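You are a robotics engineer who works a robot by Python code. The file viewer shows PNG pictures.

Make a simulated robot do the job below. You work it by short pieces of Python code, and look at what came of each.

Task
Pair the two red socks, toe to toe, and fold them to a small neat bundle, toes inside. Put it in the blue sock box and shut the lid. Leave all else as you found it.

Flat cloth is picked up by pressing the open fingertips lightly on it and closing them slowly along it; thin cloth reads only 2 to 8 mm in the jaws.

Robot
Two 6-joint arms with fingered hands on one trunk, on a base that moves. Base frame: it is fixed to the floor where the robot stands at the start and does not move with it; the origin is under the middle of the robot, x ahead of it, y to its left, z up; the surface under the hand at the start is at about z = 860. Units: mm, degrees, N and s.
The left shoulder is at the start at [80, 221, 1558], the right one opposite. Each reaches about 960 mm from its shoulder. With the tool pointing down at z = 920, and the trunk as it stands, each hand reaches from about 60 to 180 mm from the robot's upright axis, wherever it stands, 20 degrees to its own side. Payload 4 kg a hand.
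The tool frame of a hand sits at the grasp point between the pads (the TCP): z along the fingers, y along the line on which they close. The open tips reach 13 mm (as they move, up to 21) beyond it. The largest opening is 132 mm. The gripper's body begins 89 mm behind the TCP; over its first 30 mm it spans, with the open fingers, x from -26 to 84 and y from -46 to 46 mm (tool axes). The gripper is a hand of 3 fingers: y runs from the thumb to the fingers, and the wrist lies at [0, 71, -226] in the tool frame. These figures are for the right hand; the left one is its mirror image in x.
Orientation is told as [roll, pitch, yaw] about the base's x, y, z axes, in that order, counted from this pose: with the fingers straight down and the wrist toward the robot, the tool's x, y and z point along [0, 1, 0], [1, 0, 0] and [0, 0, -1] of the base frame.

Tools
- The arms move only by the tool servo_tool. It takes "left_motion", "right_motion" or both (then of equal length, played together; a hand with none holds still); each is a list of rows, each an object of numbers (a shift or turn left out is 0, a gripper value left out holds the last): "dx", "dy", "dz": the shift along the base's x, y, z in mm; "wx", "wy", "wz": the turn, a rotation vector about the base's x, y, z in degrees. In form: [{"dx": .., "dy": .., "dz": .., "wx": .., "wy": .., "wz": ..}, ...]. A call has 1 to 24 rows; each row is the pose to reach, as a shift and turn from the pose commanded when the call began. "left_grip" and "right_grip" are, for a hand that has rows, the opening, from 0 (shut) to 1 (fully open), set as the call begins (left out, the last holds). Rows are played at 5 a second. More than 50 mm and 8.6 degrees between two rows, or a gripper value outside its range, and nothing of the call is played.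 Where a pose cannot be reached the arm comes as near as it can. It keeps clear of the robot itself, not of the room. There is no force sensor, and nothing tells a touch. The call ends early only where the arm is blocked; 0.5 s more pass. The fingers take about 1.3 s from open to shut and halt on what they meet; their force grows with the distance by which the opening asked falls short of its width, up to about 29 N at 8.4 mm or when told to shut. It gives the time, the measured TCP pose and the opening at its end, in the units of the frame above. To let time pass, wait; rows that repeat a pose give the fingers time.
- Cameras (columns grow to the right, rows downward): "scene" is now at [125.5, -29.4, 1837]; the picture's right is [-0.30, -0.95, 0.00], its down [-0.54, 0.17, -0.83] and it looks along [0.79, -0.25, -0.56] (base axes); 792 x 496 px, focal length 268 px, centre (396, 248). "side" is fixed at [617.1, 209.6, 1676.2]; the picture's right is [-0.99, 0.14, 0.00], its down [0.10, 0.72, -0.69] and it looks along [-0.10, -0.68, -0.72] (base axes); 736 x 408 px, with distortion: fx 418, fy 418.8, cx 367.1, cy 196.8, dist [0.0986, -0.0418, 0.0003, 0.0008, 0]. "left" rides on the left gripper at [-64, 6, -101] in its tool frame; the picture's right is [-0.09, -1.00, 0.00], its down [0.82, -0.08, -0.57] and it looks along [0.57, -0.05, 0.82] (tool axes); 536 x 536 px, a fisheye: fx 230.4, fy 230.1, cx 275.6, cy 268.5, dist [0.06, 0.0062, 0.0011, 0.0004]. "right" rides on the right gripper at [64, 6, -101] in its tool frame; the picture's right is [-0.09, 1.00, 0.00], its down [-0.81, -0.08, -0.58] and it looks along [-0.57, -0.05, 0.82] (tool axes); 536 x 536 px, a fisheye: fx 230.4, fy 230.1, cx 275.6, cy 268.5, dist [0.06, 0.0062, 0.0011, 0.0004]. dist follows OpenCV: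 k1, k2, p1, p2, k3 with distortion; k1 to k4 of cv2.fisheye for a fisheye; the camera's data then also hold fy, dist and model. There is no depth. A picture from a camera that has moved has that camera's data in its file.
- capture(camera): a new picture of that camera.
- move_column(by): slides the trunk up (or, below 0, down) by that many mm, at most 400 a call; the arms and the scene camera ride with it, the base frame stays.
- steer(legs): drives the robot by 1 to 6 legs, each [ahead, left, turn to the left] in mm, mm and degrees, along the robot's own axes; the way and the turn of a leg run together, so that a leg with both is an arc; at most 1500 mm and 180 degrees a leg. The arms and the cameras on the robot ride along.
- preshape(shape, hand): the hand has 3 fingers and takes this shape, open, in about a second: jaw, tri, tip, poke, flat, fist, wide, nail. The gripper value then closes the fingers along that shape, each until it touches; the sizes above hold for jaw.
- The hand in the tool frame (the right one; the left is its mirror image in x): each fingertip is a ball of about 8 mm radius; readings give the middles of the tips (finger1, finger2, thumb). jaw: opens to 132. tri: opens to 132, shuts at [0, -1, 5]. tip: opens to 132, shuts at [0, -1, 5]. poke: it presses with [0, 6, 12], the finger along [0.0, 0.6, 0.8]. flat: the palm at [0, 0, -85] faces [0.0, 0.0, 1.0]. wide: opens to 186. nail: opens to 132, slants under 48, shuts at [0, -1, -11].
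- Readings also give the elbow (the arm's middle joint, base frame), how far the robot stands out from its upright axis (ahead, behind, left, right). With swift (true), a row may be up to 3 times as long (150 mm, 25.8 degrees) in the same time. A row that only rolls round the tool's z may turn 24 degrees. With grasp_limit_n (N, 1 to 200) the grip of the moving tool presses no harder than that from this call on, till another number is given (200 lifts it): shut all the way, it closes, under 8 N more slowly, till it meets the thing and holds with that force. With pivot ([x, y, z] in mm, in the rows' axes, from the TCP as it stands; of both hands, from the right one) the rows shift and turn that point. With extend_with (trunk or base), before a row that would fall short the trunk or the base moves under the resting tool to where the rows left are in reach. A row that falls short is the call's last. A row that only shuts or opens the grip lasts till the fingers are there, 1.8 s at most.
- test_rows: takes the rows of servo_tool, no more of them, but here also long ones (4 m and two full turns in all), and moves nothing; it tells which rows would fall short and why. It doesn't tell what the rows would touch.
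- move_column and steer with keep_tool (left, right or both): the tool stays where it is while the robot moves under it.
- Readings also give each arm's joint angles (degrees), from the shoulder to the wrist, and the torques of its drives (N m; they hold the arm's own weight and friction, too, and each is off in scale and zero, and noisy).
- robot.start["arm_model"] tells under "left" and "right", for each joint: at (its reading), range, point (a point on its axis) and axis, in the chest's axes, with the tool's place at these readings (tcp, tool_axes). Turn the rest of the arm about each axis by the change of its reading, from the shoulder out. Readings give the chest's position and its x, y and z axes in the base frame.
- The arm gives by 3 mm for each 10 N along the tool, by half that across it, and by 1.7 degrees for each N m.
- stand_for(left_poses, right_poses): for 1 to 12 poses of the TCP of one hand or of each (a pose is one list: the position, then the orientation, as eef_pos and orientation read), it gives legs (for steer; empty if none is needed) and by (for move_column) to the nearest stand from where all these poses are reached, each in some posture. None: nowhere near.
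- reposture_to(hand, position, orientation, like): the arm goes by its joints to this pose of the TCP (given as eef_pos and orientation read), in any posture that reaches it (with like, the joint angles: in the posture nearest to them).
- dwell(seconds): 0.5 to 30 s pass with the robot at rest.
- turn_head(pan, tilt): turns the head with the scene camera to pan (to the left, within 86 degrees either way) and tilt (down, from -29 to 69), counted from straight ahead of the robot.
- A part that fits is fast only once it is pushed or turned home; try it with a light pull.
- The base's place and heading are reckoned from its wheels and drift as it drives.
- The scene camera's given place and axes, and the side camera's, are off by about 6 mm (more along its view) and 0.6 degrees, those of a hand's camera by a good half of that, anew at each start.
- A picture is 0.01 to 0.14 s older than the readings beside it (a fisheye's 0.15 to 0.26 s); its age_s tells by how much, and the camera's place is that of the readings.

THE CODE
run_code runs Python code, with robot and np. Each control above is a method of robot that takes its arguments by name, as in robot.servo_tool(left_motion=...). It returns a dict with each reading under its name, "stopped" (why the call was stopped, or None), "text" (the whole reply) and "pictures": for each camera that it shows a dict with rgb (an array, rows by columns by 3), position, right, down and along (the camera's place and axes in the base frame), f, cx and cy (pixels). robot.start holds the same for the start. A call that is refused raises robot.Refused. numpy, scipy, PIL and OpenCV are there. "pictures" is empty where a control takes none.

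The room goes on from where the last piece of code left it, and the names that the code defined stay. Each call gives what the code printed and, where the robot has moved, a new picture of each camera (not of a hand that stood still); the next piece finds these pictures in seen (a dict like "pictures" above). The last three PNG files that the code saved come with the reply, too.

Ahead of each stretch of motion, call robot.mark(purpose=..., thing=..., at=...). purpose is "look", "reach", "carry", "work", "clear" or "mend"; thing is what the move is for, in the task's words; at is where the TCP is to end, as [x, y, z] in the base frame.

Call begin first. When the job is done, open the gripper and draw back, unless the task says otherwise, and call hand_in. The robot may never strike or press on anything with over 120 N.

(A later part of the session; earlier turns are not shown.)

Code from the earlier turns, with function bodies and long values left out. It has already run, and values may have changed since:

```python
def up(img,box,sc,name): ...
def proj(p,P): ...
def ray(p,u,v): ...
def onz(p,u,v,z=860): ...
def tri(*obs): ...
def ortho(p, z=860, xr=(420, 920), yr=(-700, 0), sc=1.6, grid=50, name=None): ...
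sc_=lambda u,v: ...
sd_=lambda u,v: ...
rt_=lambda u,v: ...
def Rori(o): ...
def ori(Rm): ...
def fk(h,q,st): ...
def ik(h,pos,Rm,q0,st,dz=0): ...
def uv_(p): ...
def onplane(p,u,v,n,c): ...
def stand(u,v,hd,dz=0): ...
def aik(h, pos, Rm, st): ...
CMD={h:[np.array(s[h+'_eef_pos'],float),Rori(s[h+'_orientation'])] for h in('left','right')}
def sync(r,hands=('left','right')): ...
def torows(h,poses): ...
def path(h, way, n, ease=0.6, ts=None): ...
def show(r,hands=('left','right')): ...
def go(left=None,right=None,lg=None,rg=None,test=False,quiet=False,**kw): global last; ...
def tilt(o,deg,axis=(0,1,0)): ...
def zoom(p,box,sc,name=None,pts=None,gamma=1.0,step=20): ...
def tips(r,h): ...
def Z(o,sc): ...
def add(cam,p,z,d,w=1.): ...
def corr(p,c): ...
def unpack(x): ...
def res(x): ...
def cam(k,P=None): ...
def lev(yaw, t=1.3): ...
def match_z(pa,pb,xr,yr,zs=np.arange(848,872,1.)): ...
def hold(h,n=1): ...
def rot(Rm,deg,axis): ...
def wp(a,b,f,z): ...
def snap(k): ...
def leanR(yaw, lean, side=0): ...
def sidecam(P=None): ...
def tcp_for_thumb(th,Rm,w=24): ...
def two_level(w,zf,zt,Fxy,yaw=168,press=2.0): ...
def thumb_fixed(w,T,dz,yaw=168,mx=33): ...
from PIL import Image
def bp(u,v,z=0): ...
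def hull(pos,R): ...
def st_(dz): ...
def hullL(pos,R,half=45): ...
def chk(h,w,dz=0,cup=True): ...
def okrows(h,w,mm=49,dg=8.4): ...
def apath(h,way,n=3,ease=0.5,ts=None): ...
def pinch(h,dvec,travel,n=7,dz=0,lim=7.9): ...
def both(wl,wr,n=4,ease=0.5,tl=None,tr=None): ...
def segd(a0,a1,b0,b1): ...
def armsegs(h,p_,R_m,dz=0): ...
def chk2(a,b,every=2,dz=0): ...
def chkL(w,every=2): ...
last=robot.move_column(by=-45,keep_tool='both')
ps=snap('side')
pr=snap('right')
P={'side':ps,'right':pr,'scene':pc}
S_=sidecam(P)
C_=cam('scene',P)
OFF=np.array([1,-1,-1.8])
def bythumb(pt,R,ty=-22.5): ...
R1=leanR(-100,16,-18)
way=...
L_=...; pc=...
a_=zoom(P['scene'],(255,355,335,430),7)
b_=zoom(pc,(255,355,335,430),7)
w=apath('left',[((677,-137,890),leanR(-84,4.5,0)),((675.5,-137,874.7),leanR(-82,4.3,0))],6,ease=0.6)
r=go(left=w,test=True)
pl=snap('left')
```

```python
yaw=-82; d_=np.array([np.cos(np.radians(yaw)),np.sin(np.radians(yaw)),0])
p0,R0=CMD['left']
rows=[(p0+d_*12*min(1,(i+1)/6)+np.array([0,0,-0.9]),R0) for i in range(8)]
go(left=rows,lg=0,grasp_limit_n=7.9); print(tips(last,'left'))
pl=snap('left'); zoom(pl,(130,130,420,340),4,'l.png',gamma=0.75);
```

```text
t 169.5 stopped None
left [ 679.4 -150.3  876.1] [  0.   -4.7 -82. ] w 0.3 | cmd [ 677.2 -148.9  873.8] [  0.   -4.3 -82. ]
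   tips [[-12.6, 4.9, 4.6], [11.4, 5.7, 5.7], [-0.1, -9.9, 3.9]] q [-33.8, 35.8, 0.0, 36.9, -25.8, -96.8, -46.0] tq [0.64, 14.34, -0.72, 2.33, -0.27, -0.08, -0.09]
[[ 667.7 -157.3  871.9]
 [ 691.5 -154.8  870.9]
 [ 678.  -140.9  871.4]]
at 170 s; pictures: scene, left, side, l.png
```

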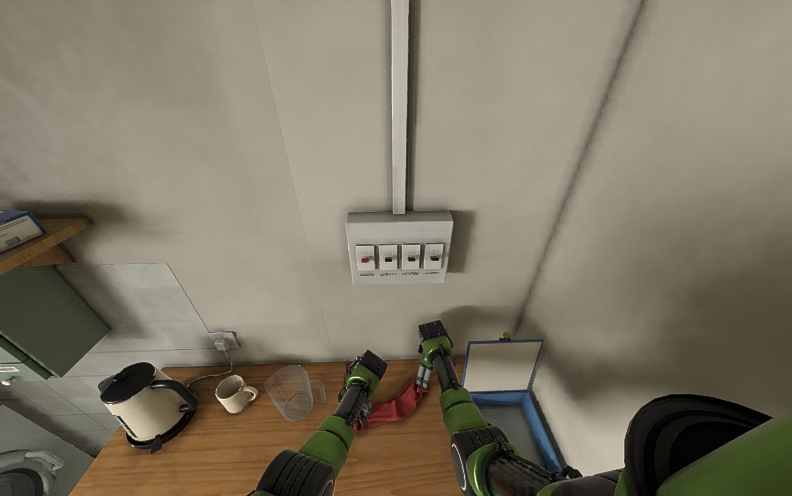

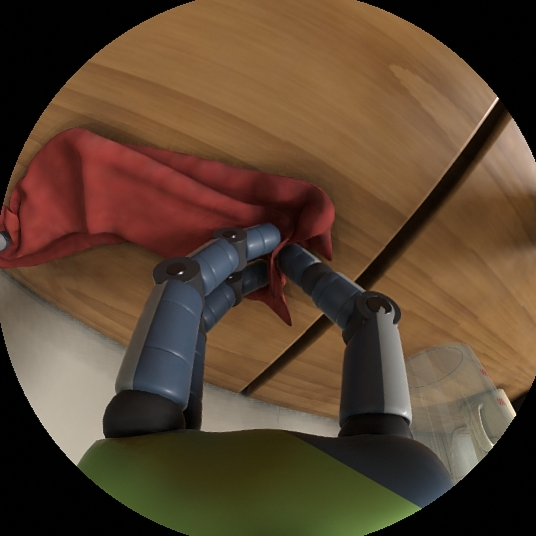

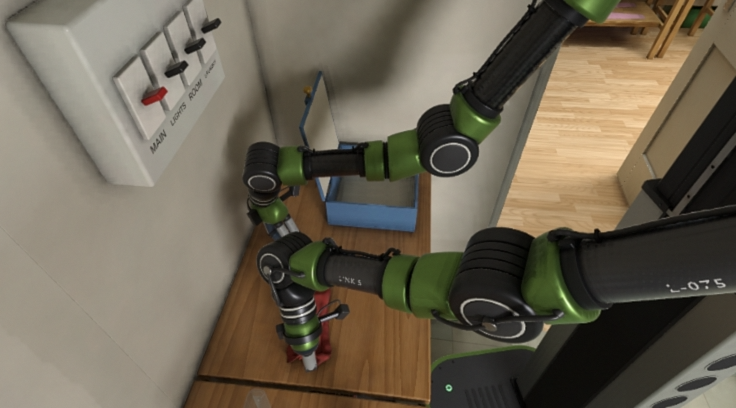

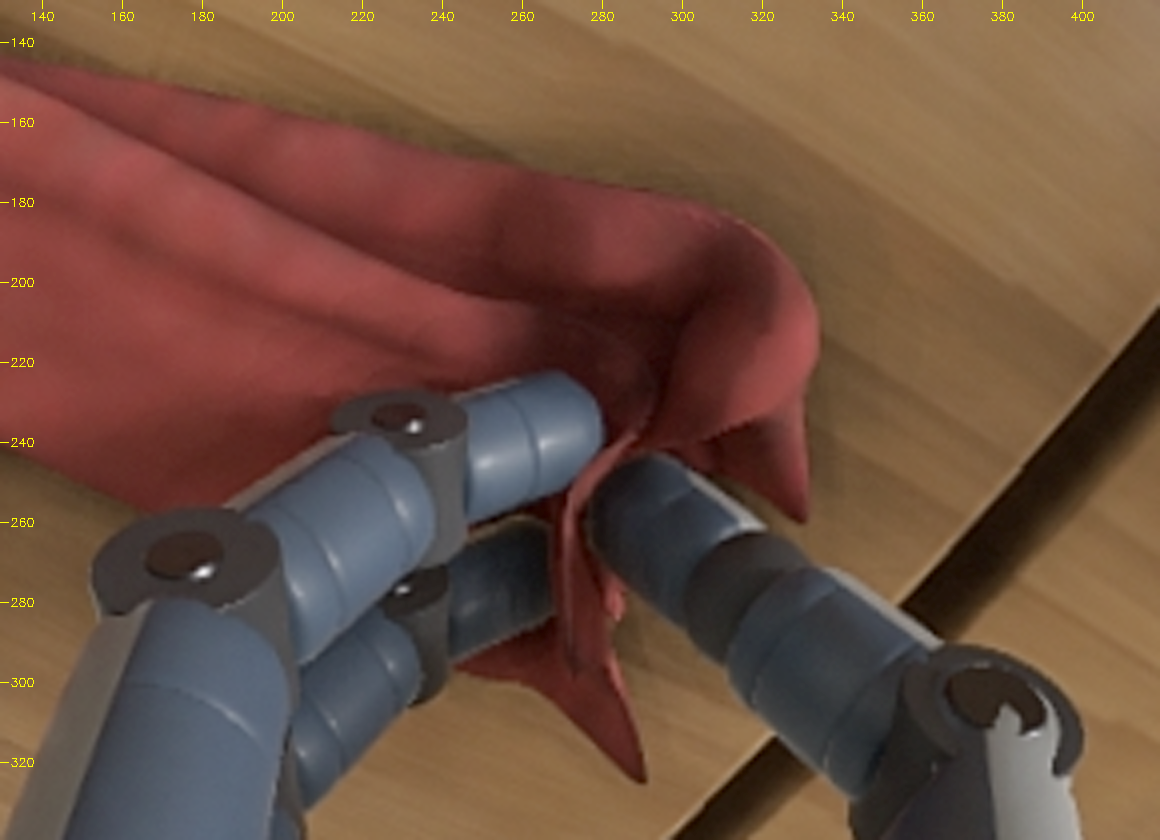

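```python
robot.mark(purpose='work',thing='red socks, folding the toes in',at=[672,-255,903])
way=[((677,-160,908),leanR(-84,7,0)),((675,-197,944),leanR(-86,12,0)),((673,-235,938),leanR(-88,17,0)),((672,-254,912),leanR(-89,20,0))]
w=apath('left',way,12,ease=0.5,ts=[0,.22,.54,.79,1]); chkL(w,2)
r=go(left=w,test=True)
if 'every row is in reach' in r['text']:
    go(left=w,lg=0,grasp_limit_n=20)
    pl=snap('left'); ps=snap('side'); pc=snap('scene'); pr=snap('right')
    zoom(pl,(110,130,440,370),4,'l.png',gamma=0.7)
    zoom(pr,(240,160,520,380),4,'r.png',gamma=0.55)
    zoom(pc,(350,360,450,440),10,'c.png',gamma=0.7)
```

```text
0 [ 677. -151.  883.] [ 38. -26. -97. -47.] 703 gap 192 zmin 867 vmin -53 handle 55
2 [ 677. -159.  906.] [  47.  -25. -102.  -51.] 688 gap 188 zmin 889 vmin -60 handle 54
4 [ 676. -178.  933.] [  54.  -24. -105.  -53.] 673 gap 182 zmin 915 vmin -76 handle 60
6 [ 674. -206.  944.] [  55.  -21. -104.  -53.] 671 gap 170 zmin 923 vmin -101 handle 77
8 [ 673. -236.  938.] [  52.  -18. -100.  -52.] 679 gap 155 zmin 916 vmin -126 handle 100
10 [ 672. -250.  921.] [ 46. -16. -94. -51.] 690 gap 147 zmin 897 vmin -138 handle 112
11 [ 672. -254.  912.] [ 43. -15. -92. -50.] 695 gap 146 zmin 888 vmin -141 handle 116
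every row is in reach
left fingertips at the last pose, as now bent (base frame): [[661.0, -261.0, 908.0], [685.0, -261.0, 907.0], [673.0, -246.0, 904.0]]
t 172.5 stopped None
left [ 673.3 -255.2  908.5] [  0.  -19.9 -89. ] w 0.3 | cmd [ 672. -254.  912.] [ -0. -20. -89.]
   tips [[-12.6, 4.9, 4.6], [11.4, 4.7, 4.2], [0.0, -7.5, 2.8]] q [-38.2, 35.5, 0.0, 44.4, -15.6, -92.6, -50.2] tq [-0.56, 22.2, -0.89, 7.01, -0.23, -0.15, -0.06]
at 173 s; pictures: scene, left, side, l.png, r.png, c.png
```

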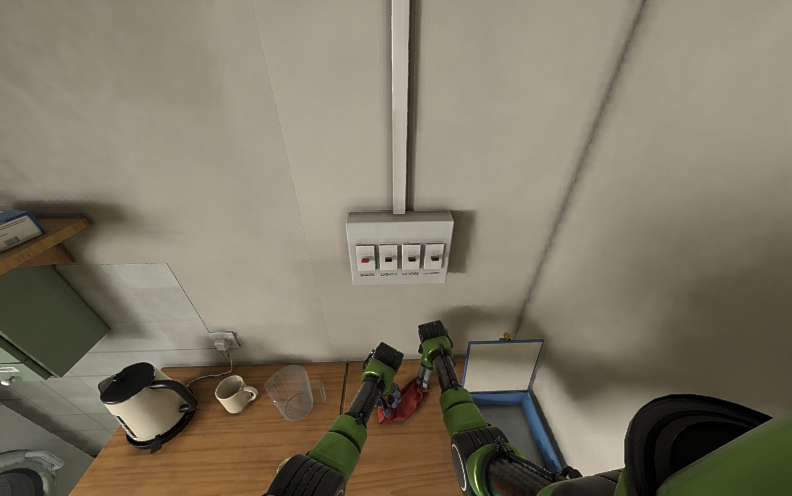

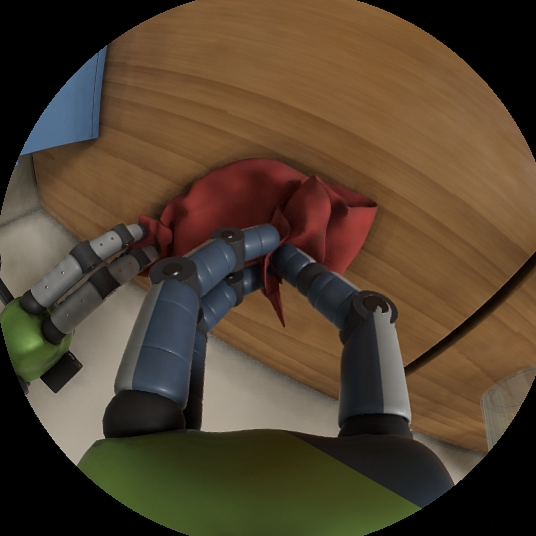

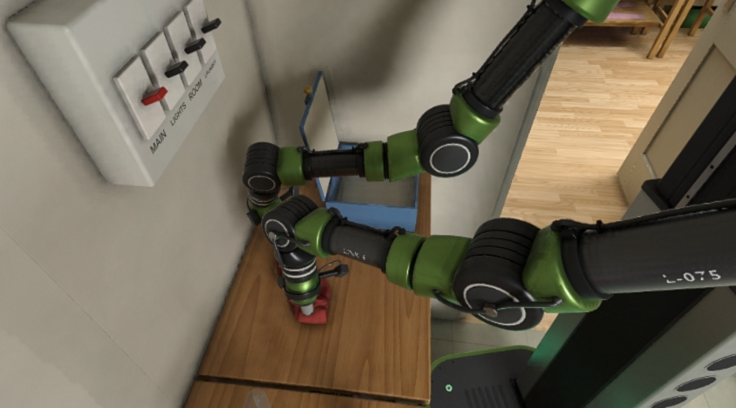

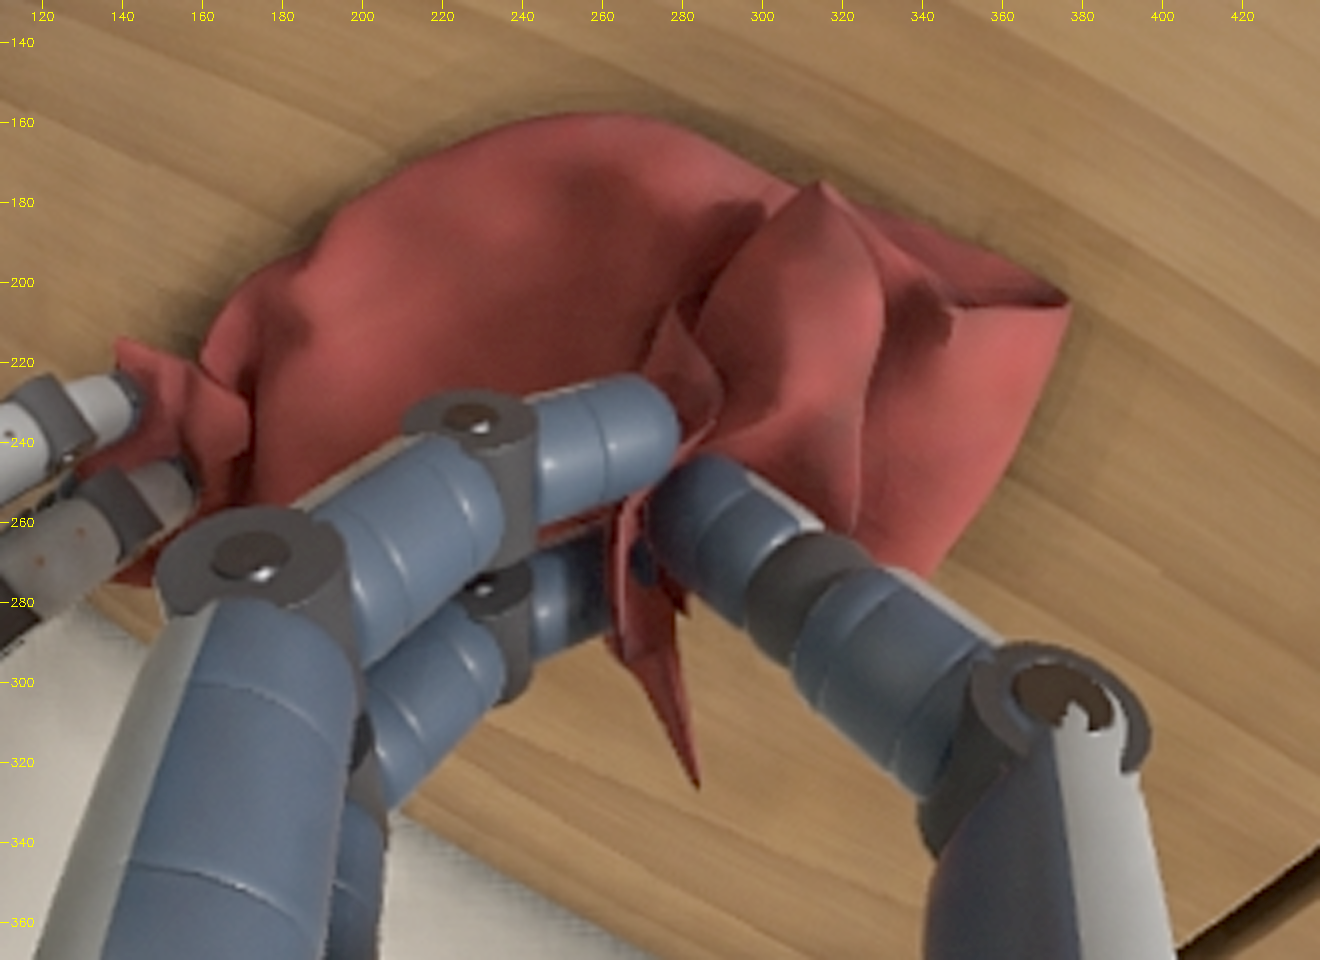

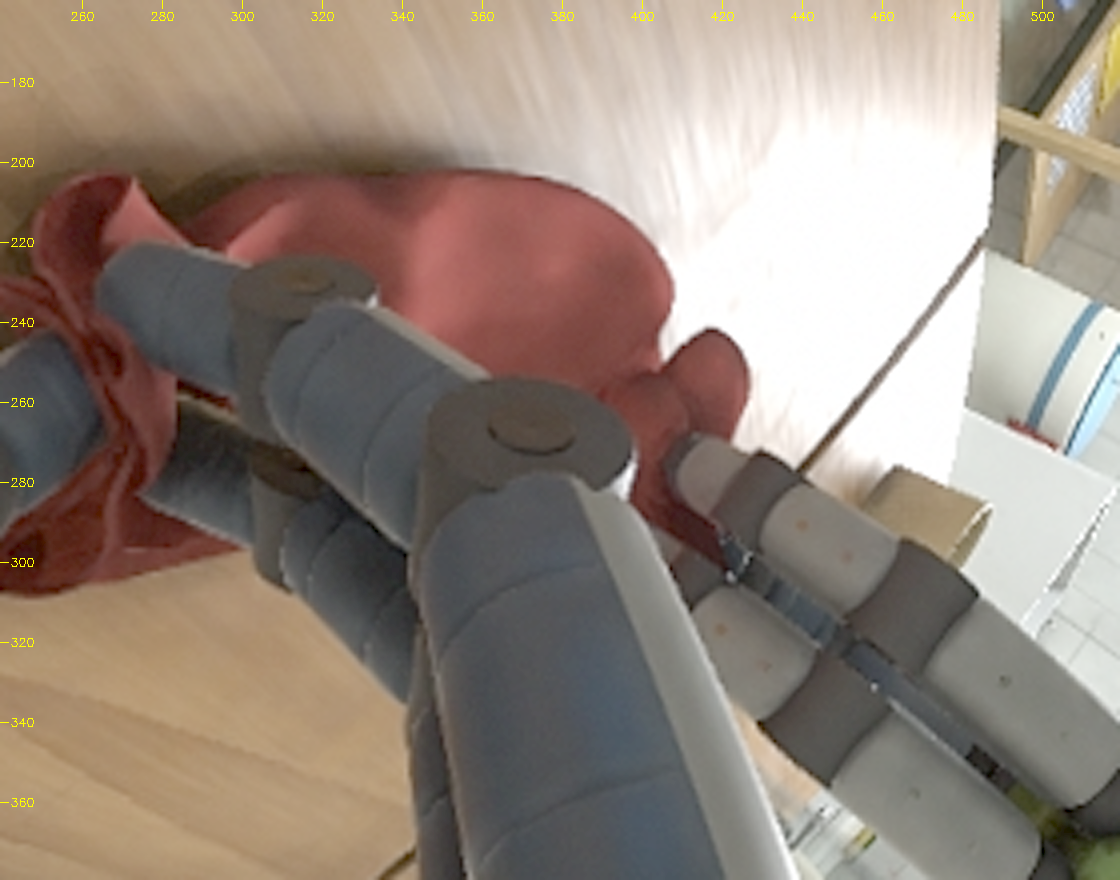

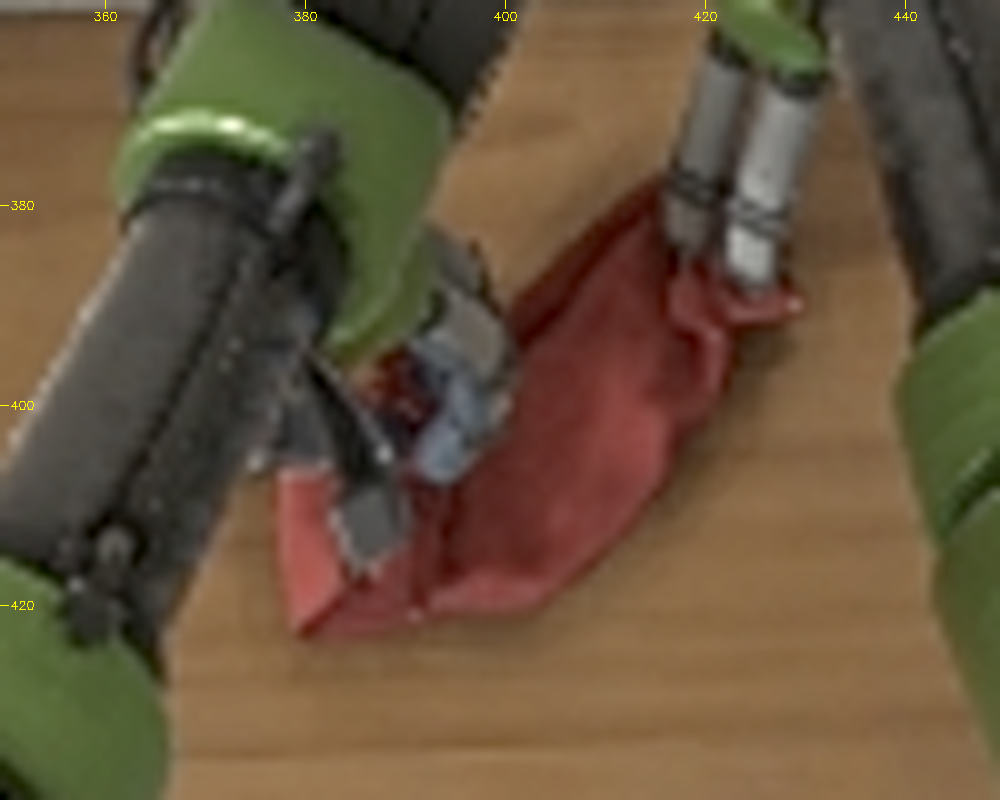

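```python
w=apath('left',[((667,-262,896),leanR(-89,23,0))],3,ease=0.5); chkL(w,2)
go(left=w,quiet=True)
robot.mark(purpose='clear',thing='the folded toes',at=[585,-120,950])
w=hold('left',1)+apath('left',[((666,-274,902),leanR(-89,28,0)),((664,-272,930),leanR(-90,28,0)),((635,-215,955),leanR(-105,24,0)),((585,-120,950),leanR(-135,14,0))],14,ease=0.3,ts=[0,.22,.42,.68,1]); chkL(w,3)
r=go(left=w,test=True)
if 'every row is in reach' in r['text']:
    go(left=w,lg=20/132,grasp_limit_n=200)
pl=snap('left'); ps=snap('side'); pc=snap('scene'); pr=snap('right')
zoom(pl,(60,200,300,380),5,'l.png',gamma=0.7)
zoom(ps,(260,230,360,340),9,'s.png',gamma=0.7,step=10)
zoom(pc,(350,360,450,440),10,'c.png',gamma=0.7);
```

```text
0 [ 671. -256.  907.] [ 43. -15. -91. -50.] 694 gap 148 zmin 883 vmin -143 handle 118
2 [ 667. -262.  896.] [ 42. -13. -88. -50.] 697 gap 151 zmin 871 vmin -147 handle 125
0 [ 667. -262.  896.] [ 42. -13. -88. -50.] 697 gap 151 zmin 871 vmin -147 handle 125
3 [ 666. -274.  900.] [ 44. -10. -86. -51.] 693 gap 156 zmin 874 vmin -154 handle 136
6 [ 664. -272.  930.] [ 54. -10. -93. -53.] 673 gap 161 zmin 903 vmin -152 handle 135
9 [ 637. -220.  955.] [  71.  -15. -100.  -71.] 627 gap 197 zmin 929 vmin -107 handle 101
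12 [ 605. -158.  954.] [ 85. -23. -98. -93.] 582 gap 226 zmin 931 vmin -68 handle 82
14 [ 585. -120.  950.] [  92.  -25.  -94. -105.] 554 gap 247 zmin 929 vmin -39 handle 85
every row is in reach
left fingertips at the last pose, as now bent (base frame): [[573.0, -115.0, 945.0], [590.0, -132.0, 945.0], [591.0, -115.0, 944.0]]
t 177.9 stopped None
left [ 585.1 -119.9  950. ] [  -0.1  -14.2 -134.9] w 18.7 | cmd [ 585. -120.  950.] [   0.  -14. -135.]
   tips [[-12.3, 16.9, 5.2], [12.1, 18.2, 6.5], [-0.3, -19.0, 3.8]] q [-34.0, 8.2, 0.0, 92.1, -25.4, -94.3, -104.7] tq [-0.77, 13.06, -0.86, 7.72, -0.55, -0.08, -0.1]
at 178 s; pictures: scene, left, side, l.png, s.png, c.png
```

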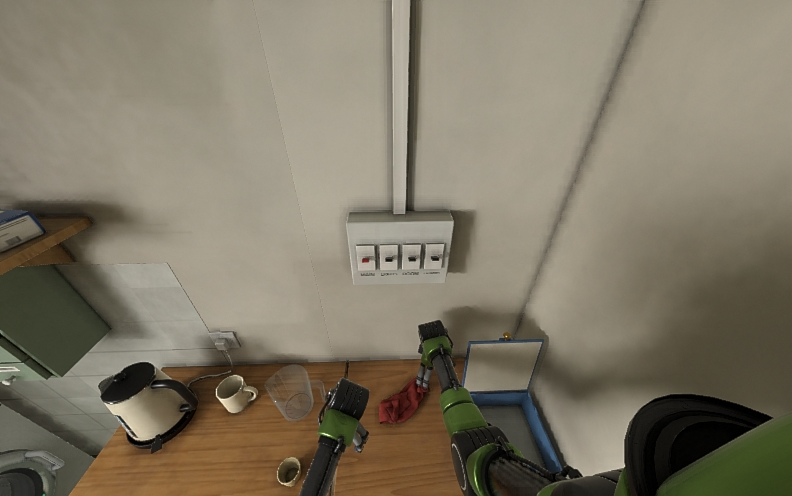

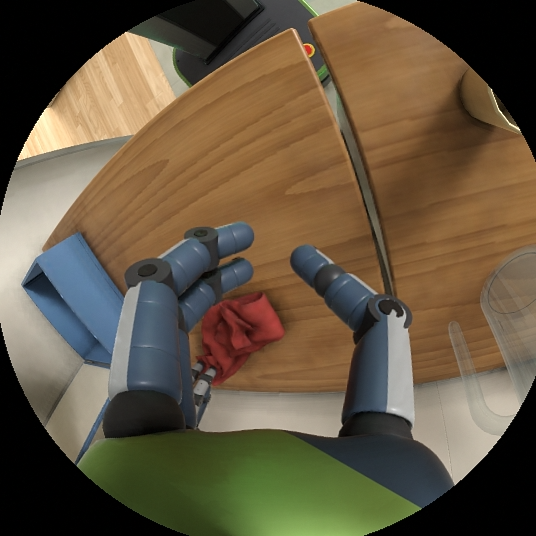

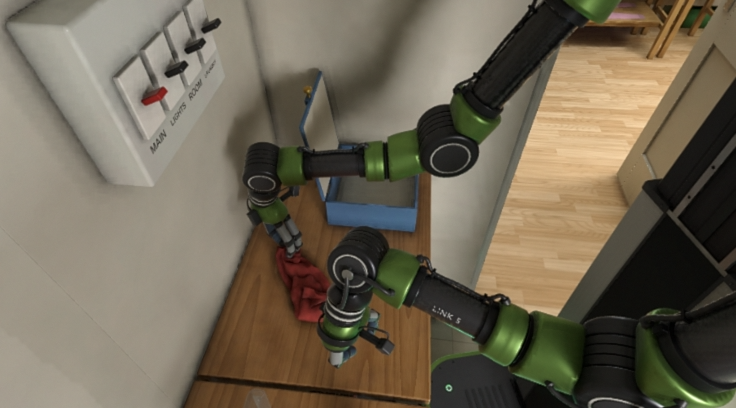

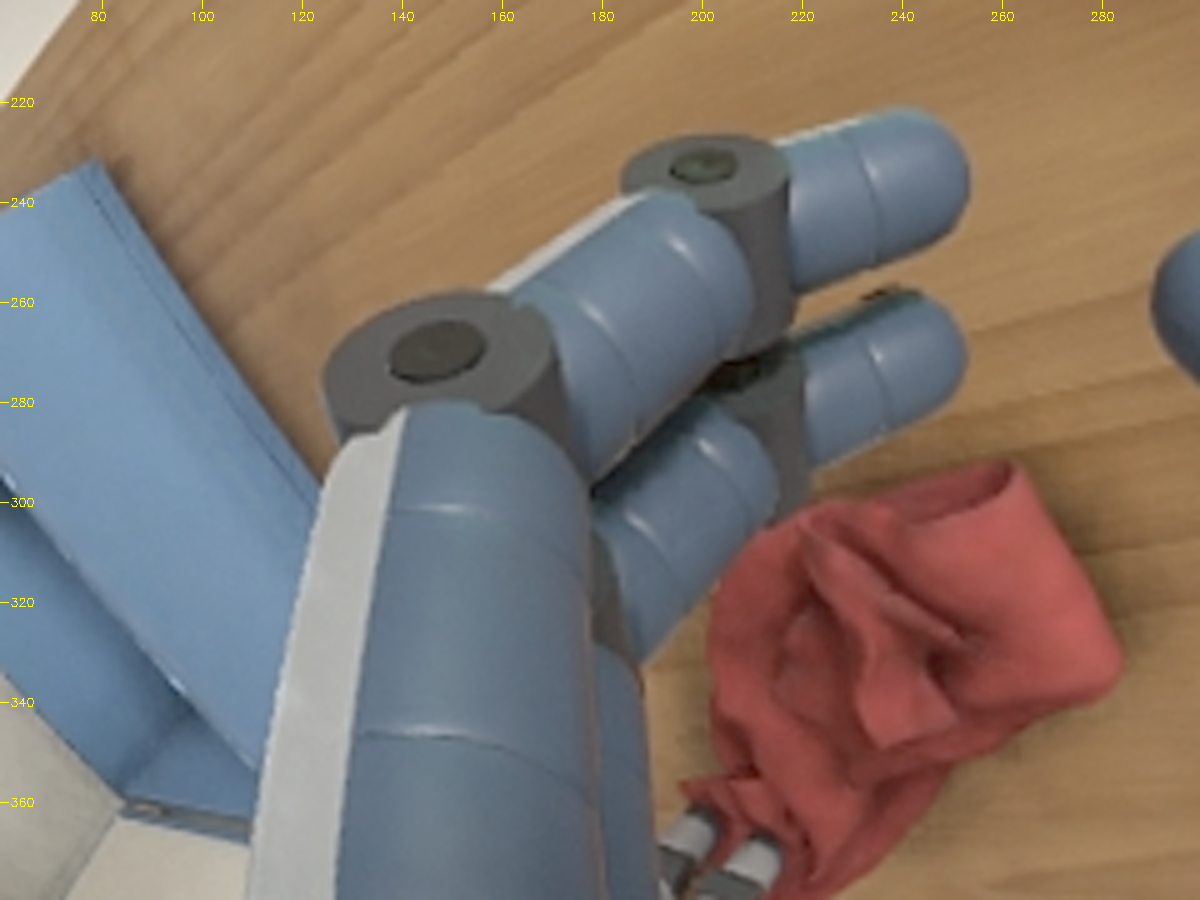

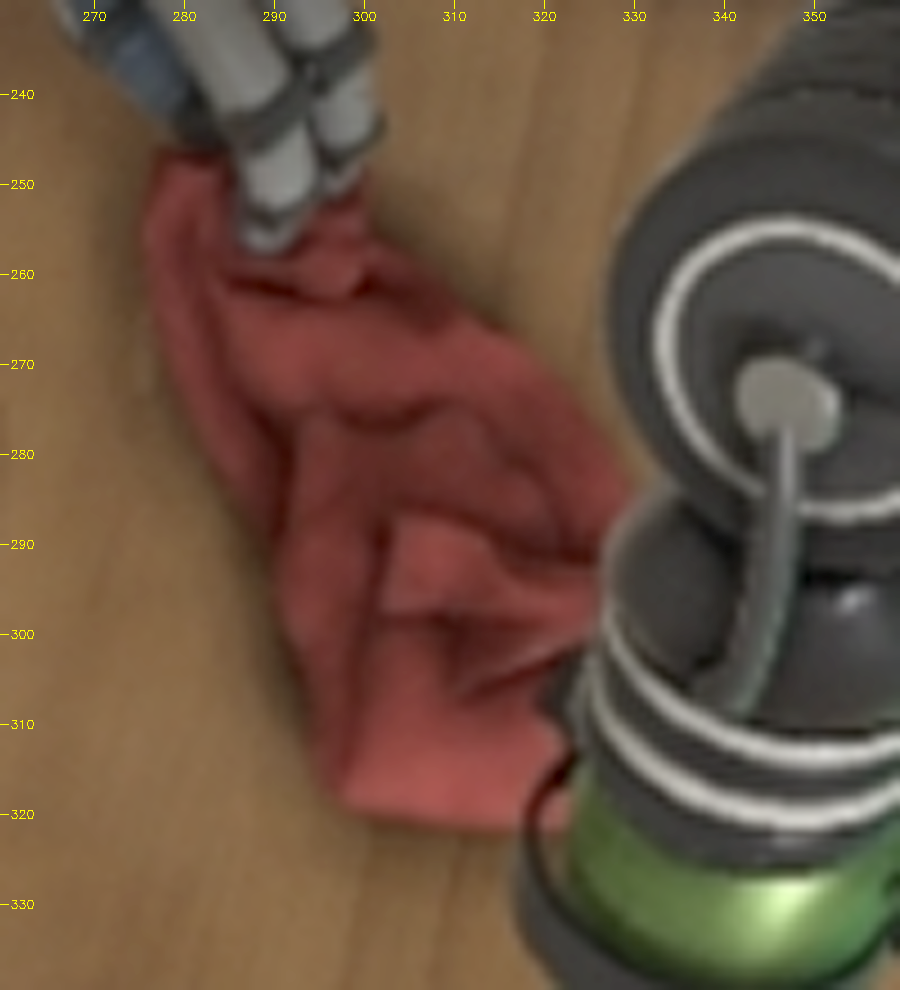

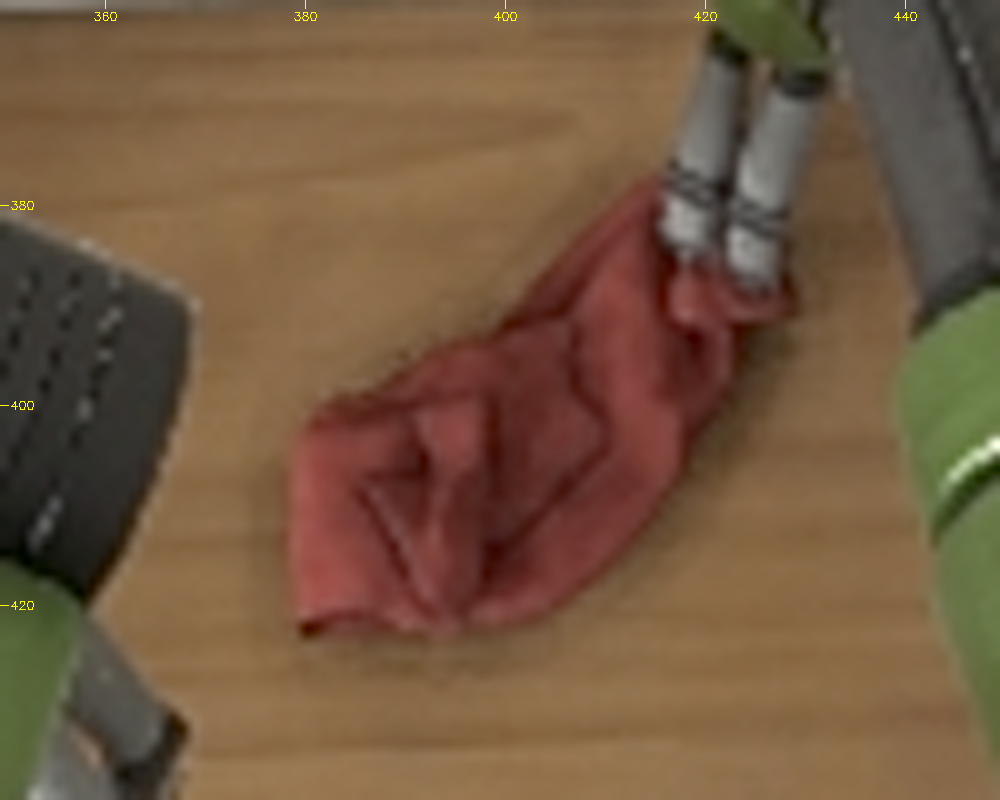

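```python
P={'side':ps,'right':pr,'scene':pc,'left':pl}
S_=sidecam(P); R_=cam('right',P); C_=cam('scene',P); L_=cam('left',P)
ortho(C_,z=876,xr=(600,760),yr=(-410,-180),sc=5,name='c.png')
ortho(L_,z=876,xr=(600,760),yr=(-410,-180),sc=5,name='o.png')
print('crease1',tri((L_,263,292),(C_,380,422.5)),tri((L_,283,335),(S_,297,318),(C_,380.5,402)))
print('A apex',tri((L_,236,348),(S_,304,287.5)),tri((L_,220,305),(C_,394,422)))
print('A tip',tri((L_,252,328),(S_,310.5,306),(C_,385.5,407.5)))
way=[((692,-348,938),leanR(124,16,0)),((674,-296,962),leanR(108,0,0)),((667,-245,952),leanR(96,-15,0)),((664,-212,912),leanR(90,-26,0))]
b=apath('right',way,14,ease=0.4); a=path('left',[((500,-50,955),leanR(-135,14,0)),((410,30,950),leanR(-135,14,0))],len(b),ease=0.8,ts=[0,.35,1]); print(okrows('left',a)); chk2(a,b,2)
```

```text
crease1 (array([ 639.6, -209.7,  863.7]), [0.1, 0.1]) (array([ 699.1, -224.8,  869.1]), [2.7, 3.7, 2.0])
A apex (array([ 678.8, -276.9,  893.3]), [2.3, 2.3]) (array([ 619.5, -250.4,  885.6]), [0.1, 0.1])
A tip (array([ 667. , -236.7,  885.7]), [4.7, 3.3, 1.6])
True
0 [ 578. -114.  951.] [ -25.  -94. -105.] 549 | [ 702. -370.  910.] [  69.  -13.  -76. -136.] 634 | span 288 armgap 244 umax 876 vmin -294
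2 [548. -90. 953.] [ -25.  -95. -106.] 518 | [ 693. -350.  936.] [  80.  -19.  -81. -126.] 597 | span 299 armgap 243 umax 852 vmin -270
4 [509. -57. 955.] [ -25.  -96. -108.] 480 | [ 683. -327.  952.] [  87.  -28.  -87. -114.] 573 | span 321 armgap 242 umax 824 vmin -234
6 [474. -27. 955.] [ -25.  -94. -109.] 448 | [ 675. -300.  962.] [  89.  -38.  -93. -102.] 565 | span 339 armgap 237 umax 795 vmin -200
8 [443.  -1. 954.] [ -25.  -92. -110.] 424 | [ 670. -271.  959.] [  83.  -48. -100.  -90.] 586 | span 353 armgap 229 umax 773 vmin -169
10 [422.  18. 952.] [ -25.  -90. -110.] 410 | [ 667. -243.  951.] [  73.  -54. -107.  -79.] 622 | span 358 armgap 219 umax 754 vmin -137
12 [412.  28. 951.] [ -24.  -89. -111.] 404 | [ 665. -221.  926.] [  55.  -56. -110.  -66.] 672 | span 355 armgap 207 umax 741 vmin -108
13 [410.  30. 950.] [ -24.  -88. -111.] 403 | [ 664. -212.  912.] [  43.  -55. -110.  -59.] 694 | span 353 armgap 201 umax 736 vmin -96
at 178 s; pictures: c.png, o.png
```

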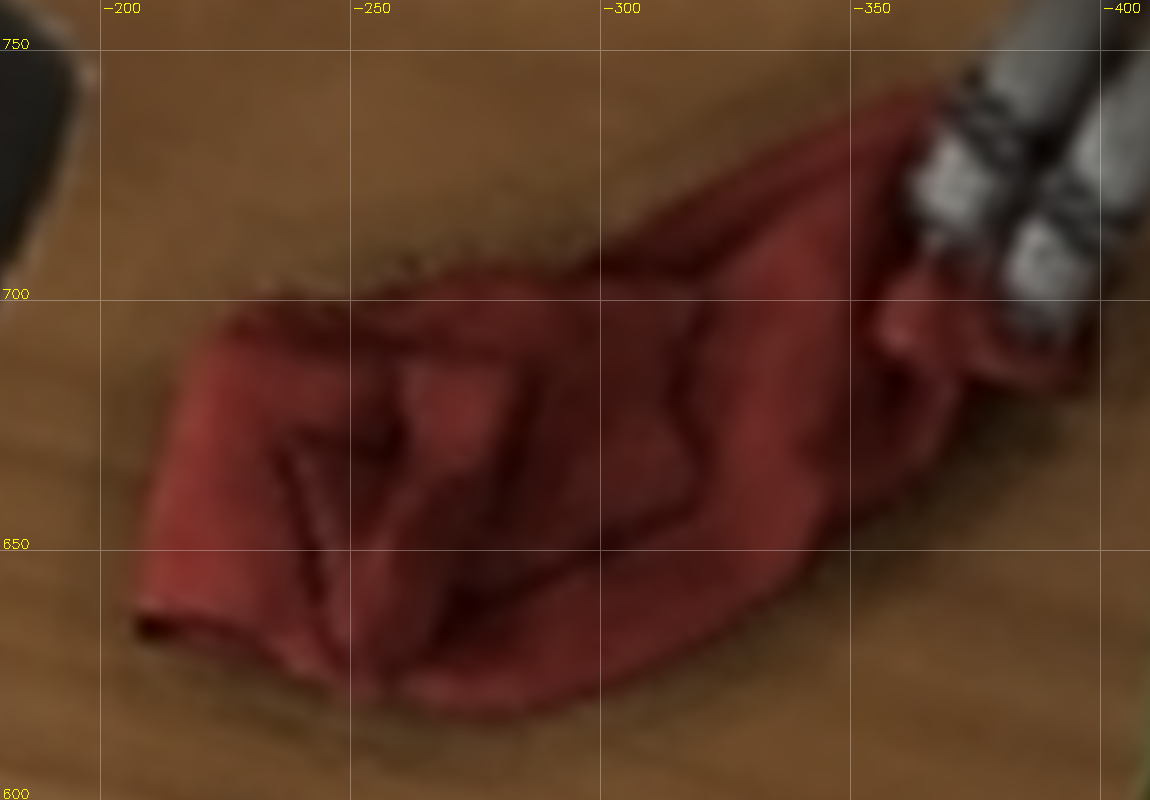

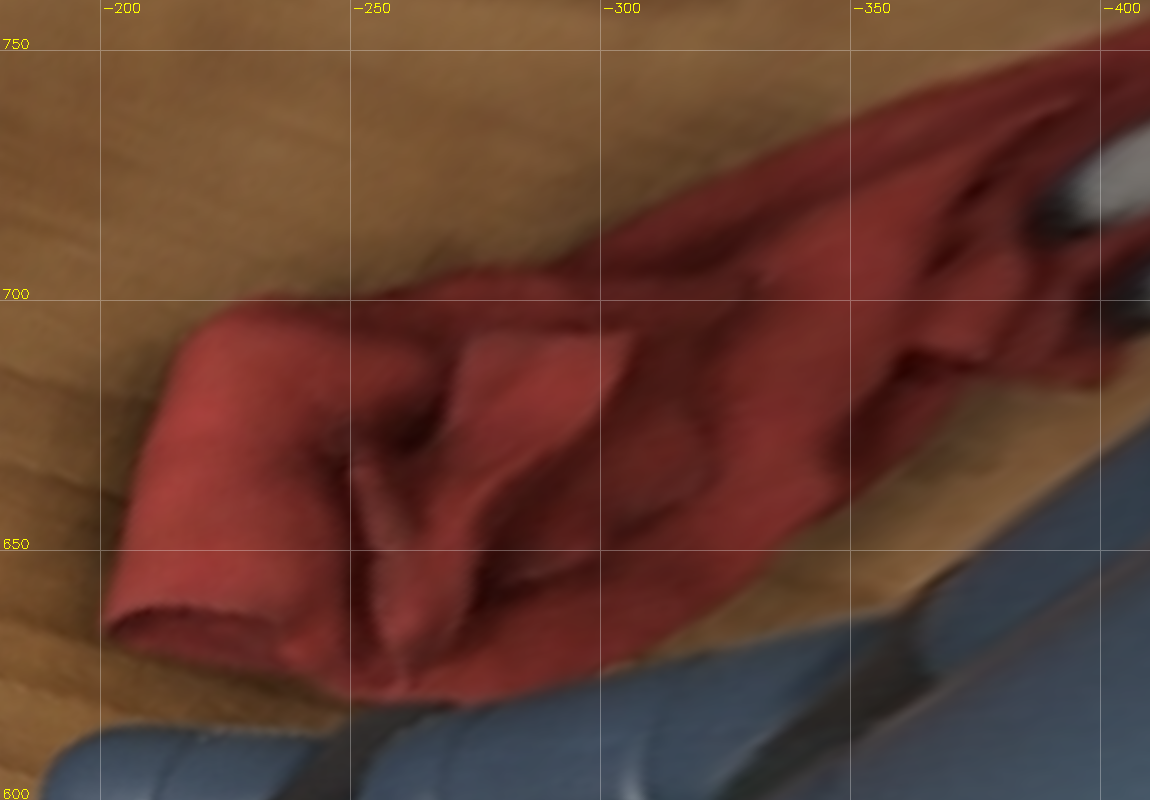

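```python
robot.mark(purpose='work',thing='red socks, folding the cuffs over the toes',at=[665,-212,905])
way=[((691,-348,938),leanR(124,16,0)),((673,-298,960),leanR(108,0,0)),((666,-252,948),leanR(96,-14,0)),((665,-228,925),leanR(89,-22,0))]
b=apath('right',way,14,ease=0.4); a=path('left',[((500,-50,955),leanR(-135,14,0)),((410,30,950),leanR(-135,14,0))],len(b),ease=0.8,ts=[0,.35,1])
r=go(left=a,right=b,test=True)
if 'every row is in reach' in r['text']:
    go(left=a,right=b)
pl=snap('left'); ps=snap('side'); pc=snap('scene'); pr=snap('right')
zoom(pl,(200,320,340,430),8,'l.png',gamma=0.7,step=10)
zoom(pr,(110,130,420,380),4,'r.png',gamma=0.65)
zoom(pc,(350,360,450,440),10,'c.png',gamma=0.7);
```

```text
every row is in reach
left fingertips at the last pose, as now bent (base frame): [[389.0, 26.0, 948.0], [406.0, 9.0, 947.0], [423.0, 43.0, 939.0]]
right fingertips at the last pose, as now bent (base frame): [[653.0, -230.0, 917.0], [677.0, -230.0, 918.0], [665.0, -242.0, 924.0]]
t 182.1 stopped None
left [411.6  29.4 948.6] [  -0.1  -14.2 -134.9] w 18.7 | cmd [410.  30. 950.] [   0.  -14. -135.]
   tips [[-12.3, 16.9, 5.2], [12.1, 18.2, 6.5], [-0.3, -19.0, 3.8]] q [-26.2, -26.8, 0.0, 124.5, -24.4, -88.8, -110.6] tq [-0.17, -0.06, -0.66, 7.13, -0.46, 0.08, -0.09]
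right [ 663.4 -231.   924.5] [-0.1 21.8 89.3] w 0.0 | cmd [ 665. -228.  925.] [ 0. 22. 89.]
   tips [[12.7, 2.7, 6.6], [-12.0, 3.6, 5.6], [-0.4, -9.7, 4.6]] q [-28.6, 22.9, 0.0, 58.2, -55.0, -111.2, -66.7] tq [1.55, 14.39, -1.53, 7.02, -0.59, -0.4, 0.15]
at 182 s; pictures: scene, right, left, side, l.png, r.png, c.png
```

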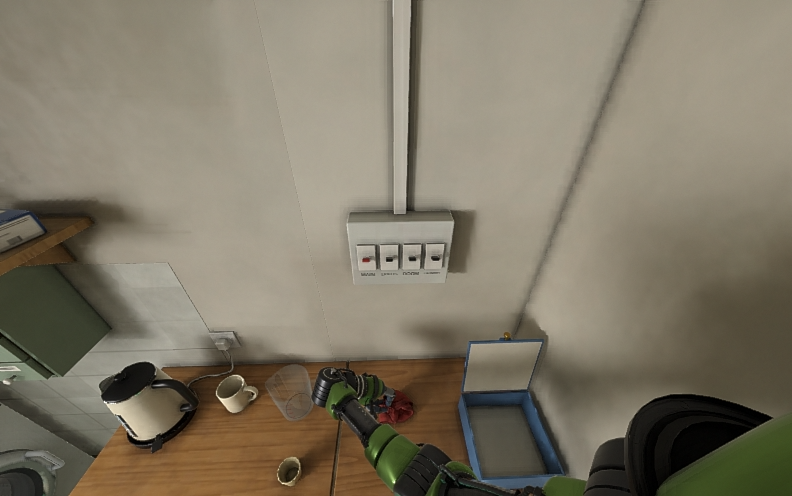

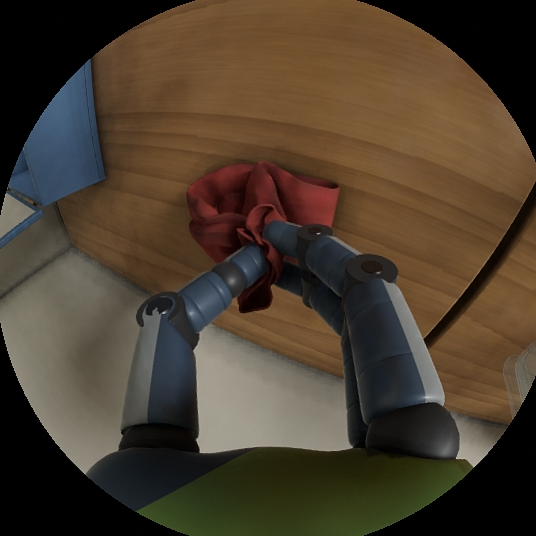

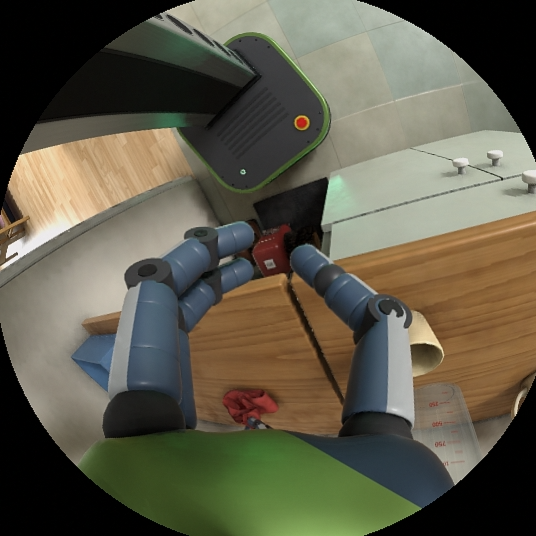

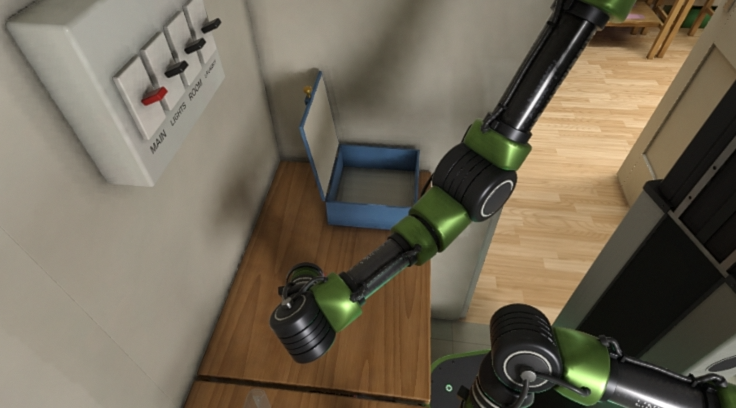

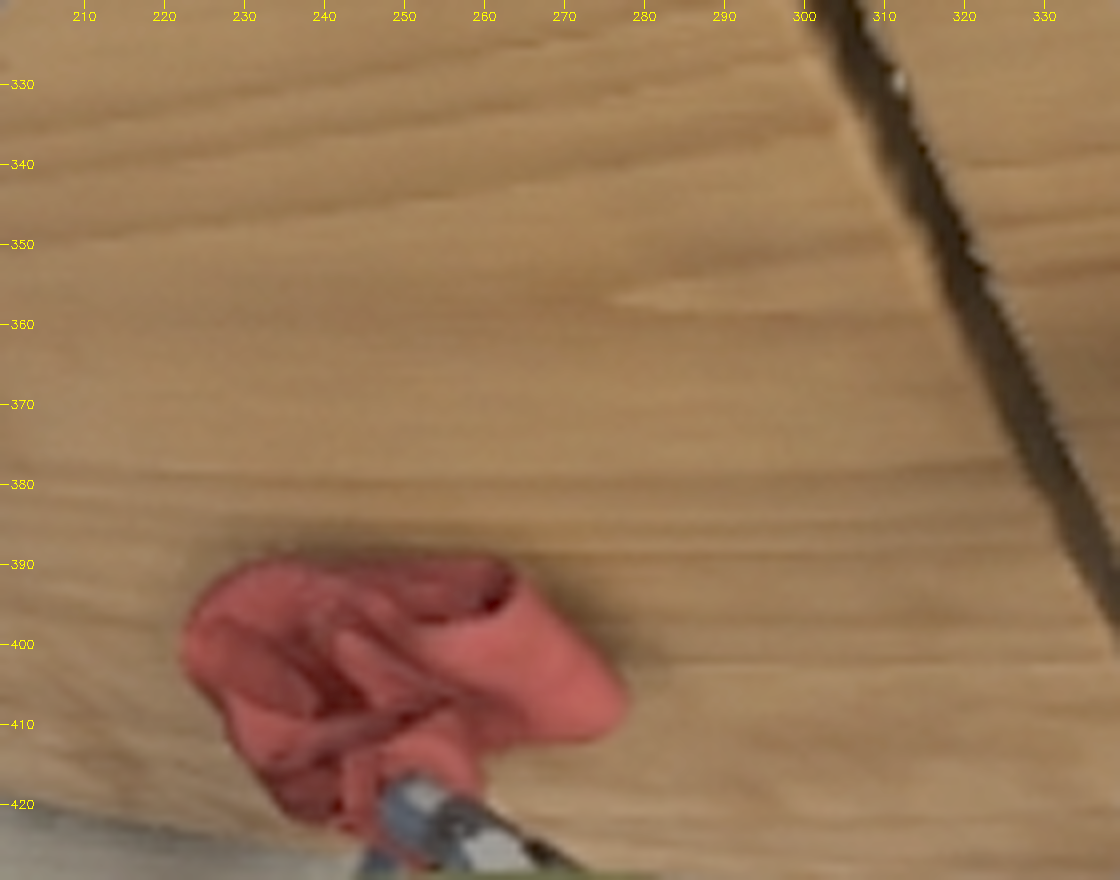

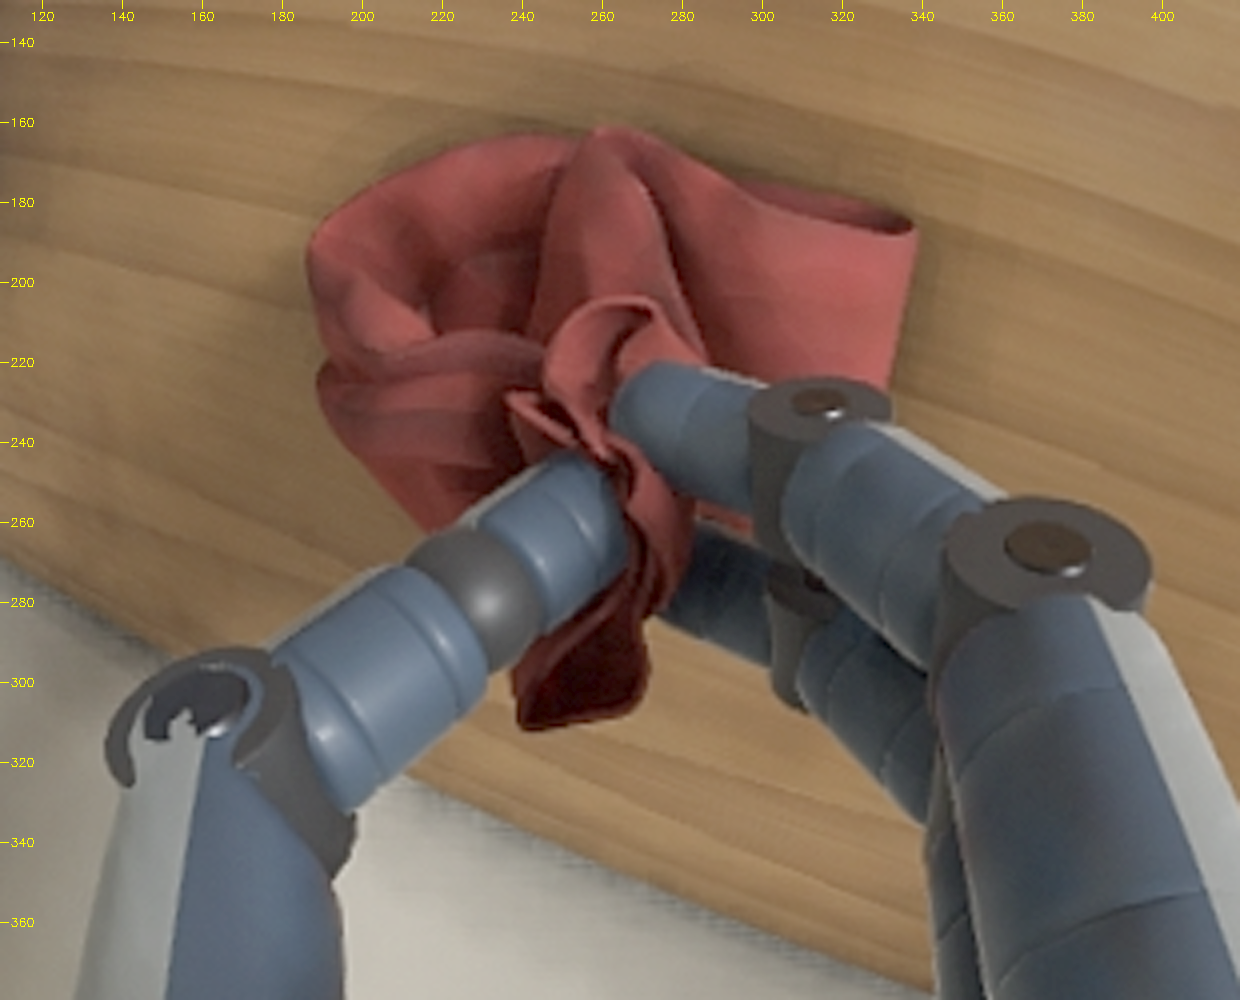

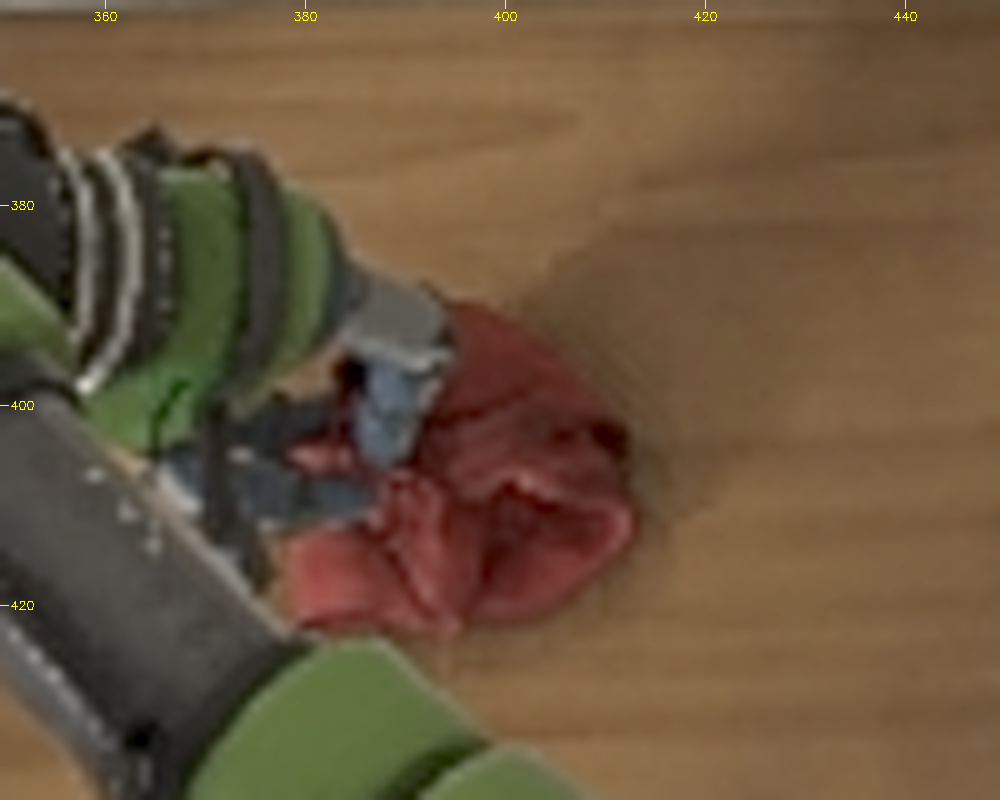

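```python
P={'side':ps,'right':pr,'scene':pc,'left':pl}
S_=sidecam(P); R_=cam('right',P); C_=cam('scene',P); L_=cam('left',P)
ortho(C_,z=880,xr=(600,760),yr=(-360,-170),sc=5,name='c.png')
ortho(R_,z=880,xr=(600,760),yr=(-360,-170),sc=5,name='o.png')
print('crease1',tri((R_,338,187),(L_,263,391)))
print('heel far',tri((R_,187,192),(C_,413,411.5),(L_,222.5,400)))
print('edge kink',tri((R_,205,217),(C_,401.5,407.5),(L_,233,414.5)))
print('A corner',tri((R_,189,224),(C_,411.5,403)))
print('A apex',tri((R_,261,162),(C_,394,423)))
print(onz(C_,395,390,890),onz(C_,395,390,910))
```

```text
crease1 (array([ 638.4, -208.1,  869. ]), [2.9, 2.9])
heel far (array([ 635.5, -319.1,  880.2]), [3.9, 2.8, 1.7])
edge kink (array([ 645.4, -281.7,  908.7]), [2.9, 2.4, 0.7])
A corner (array([ 661.2, -321.6,  884.8]), [3.9, 3.9])
A apex (array([ 620.2, -250.6,  880.1]), [2.2, 2.2])
[ 711.4 -280.9  890. ] [ 701.3 -277.7  910. ]
at 182 s; pictures: c.png, o.png
```

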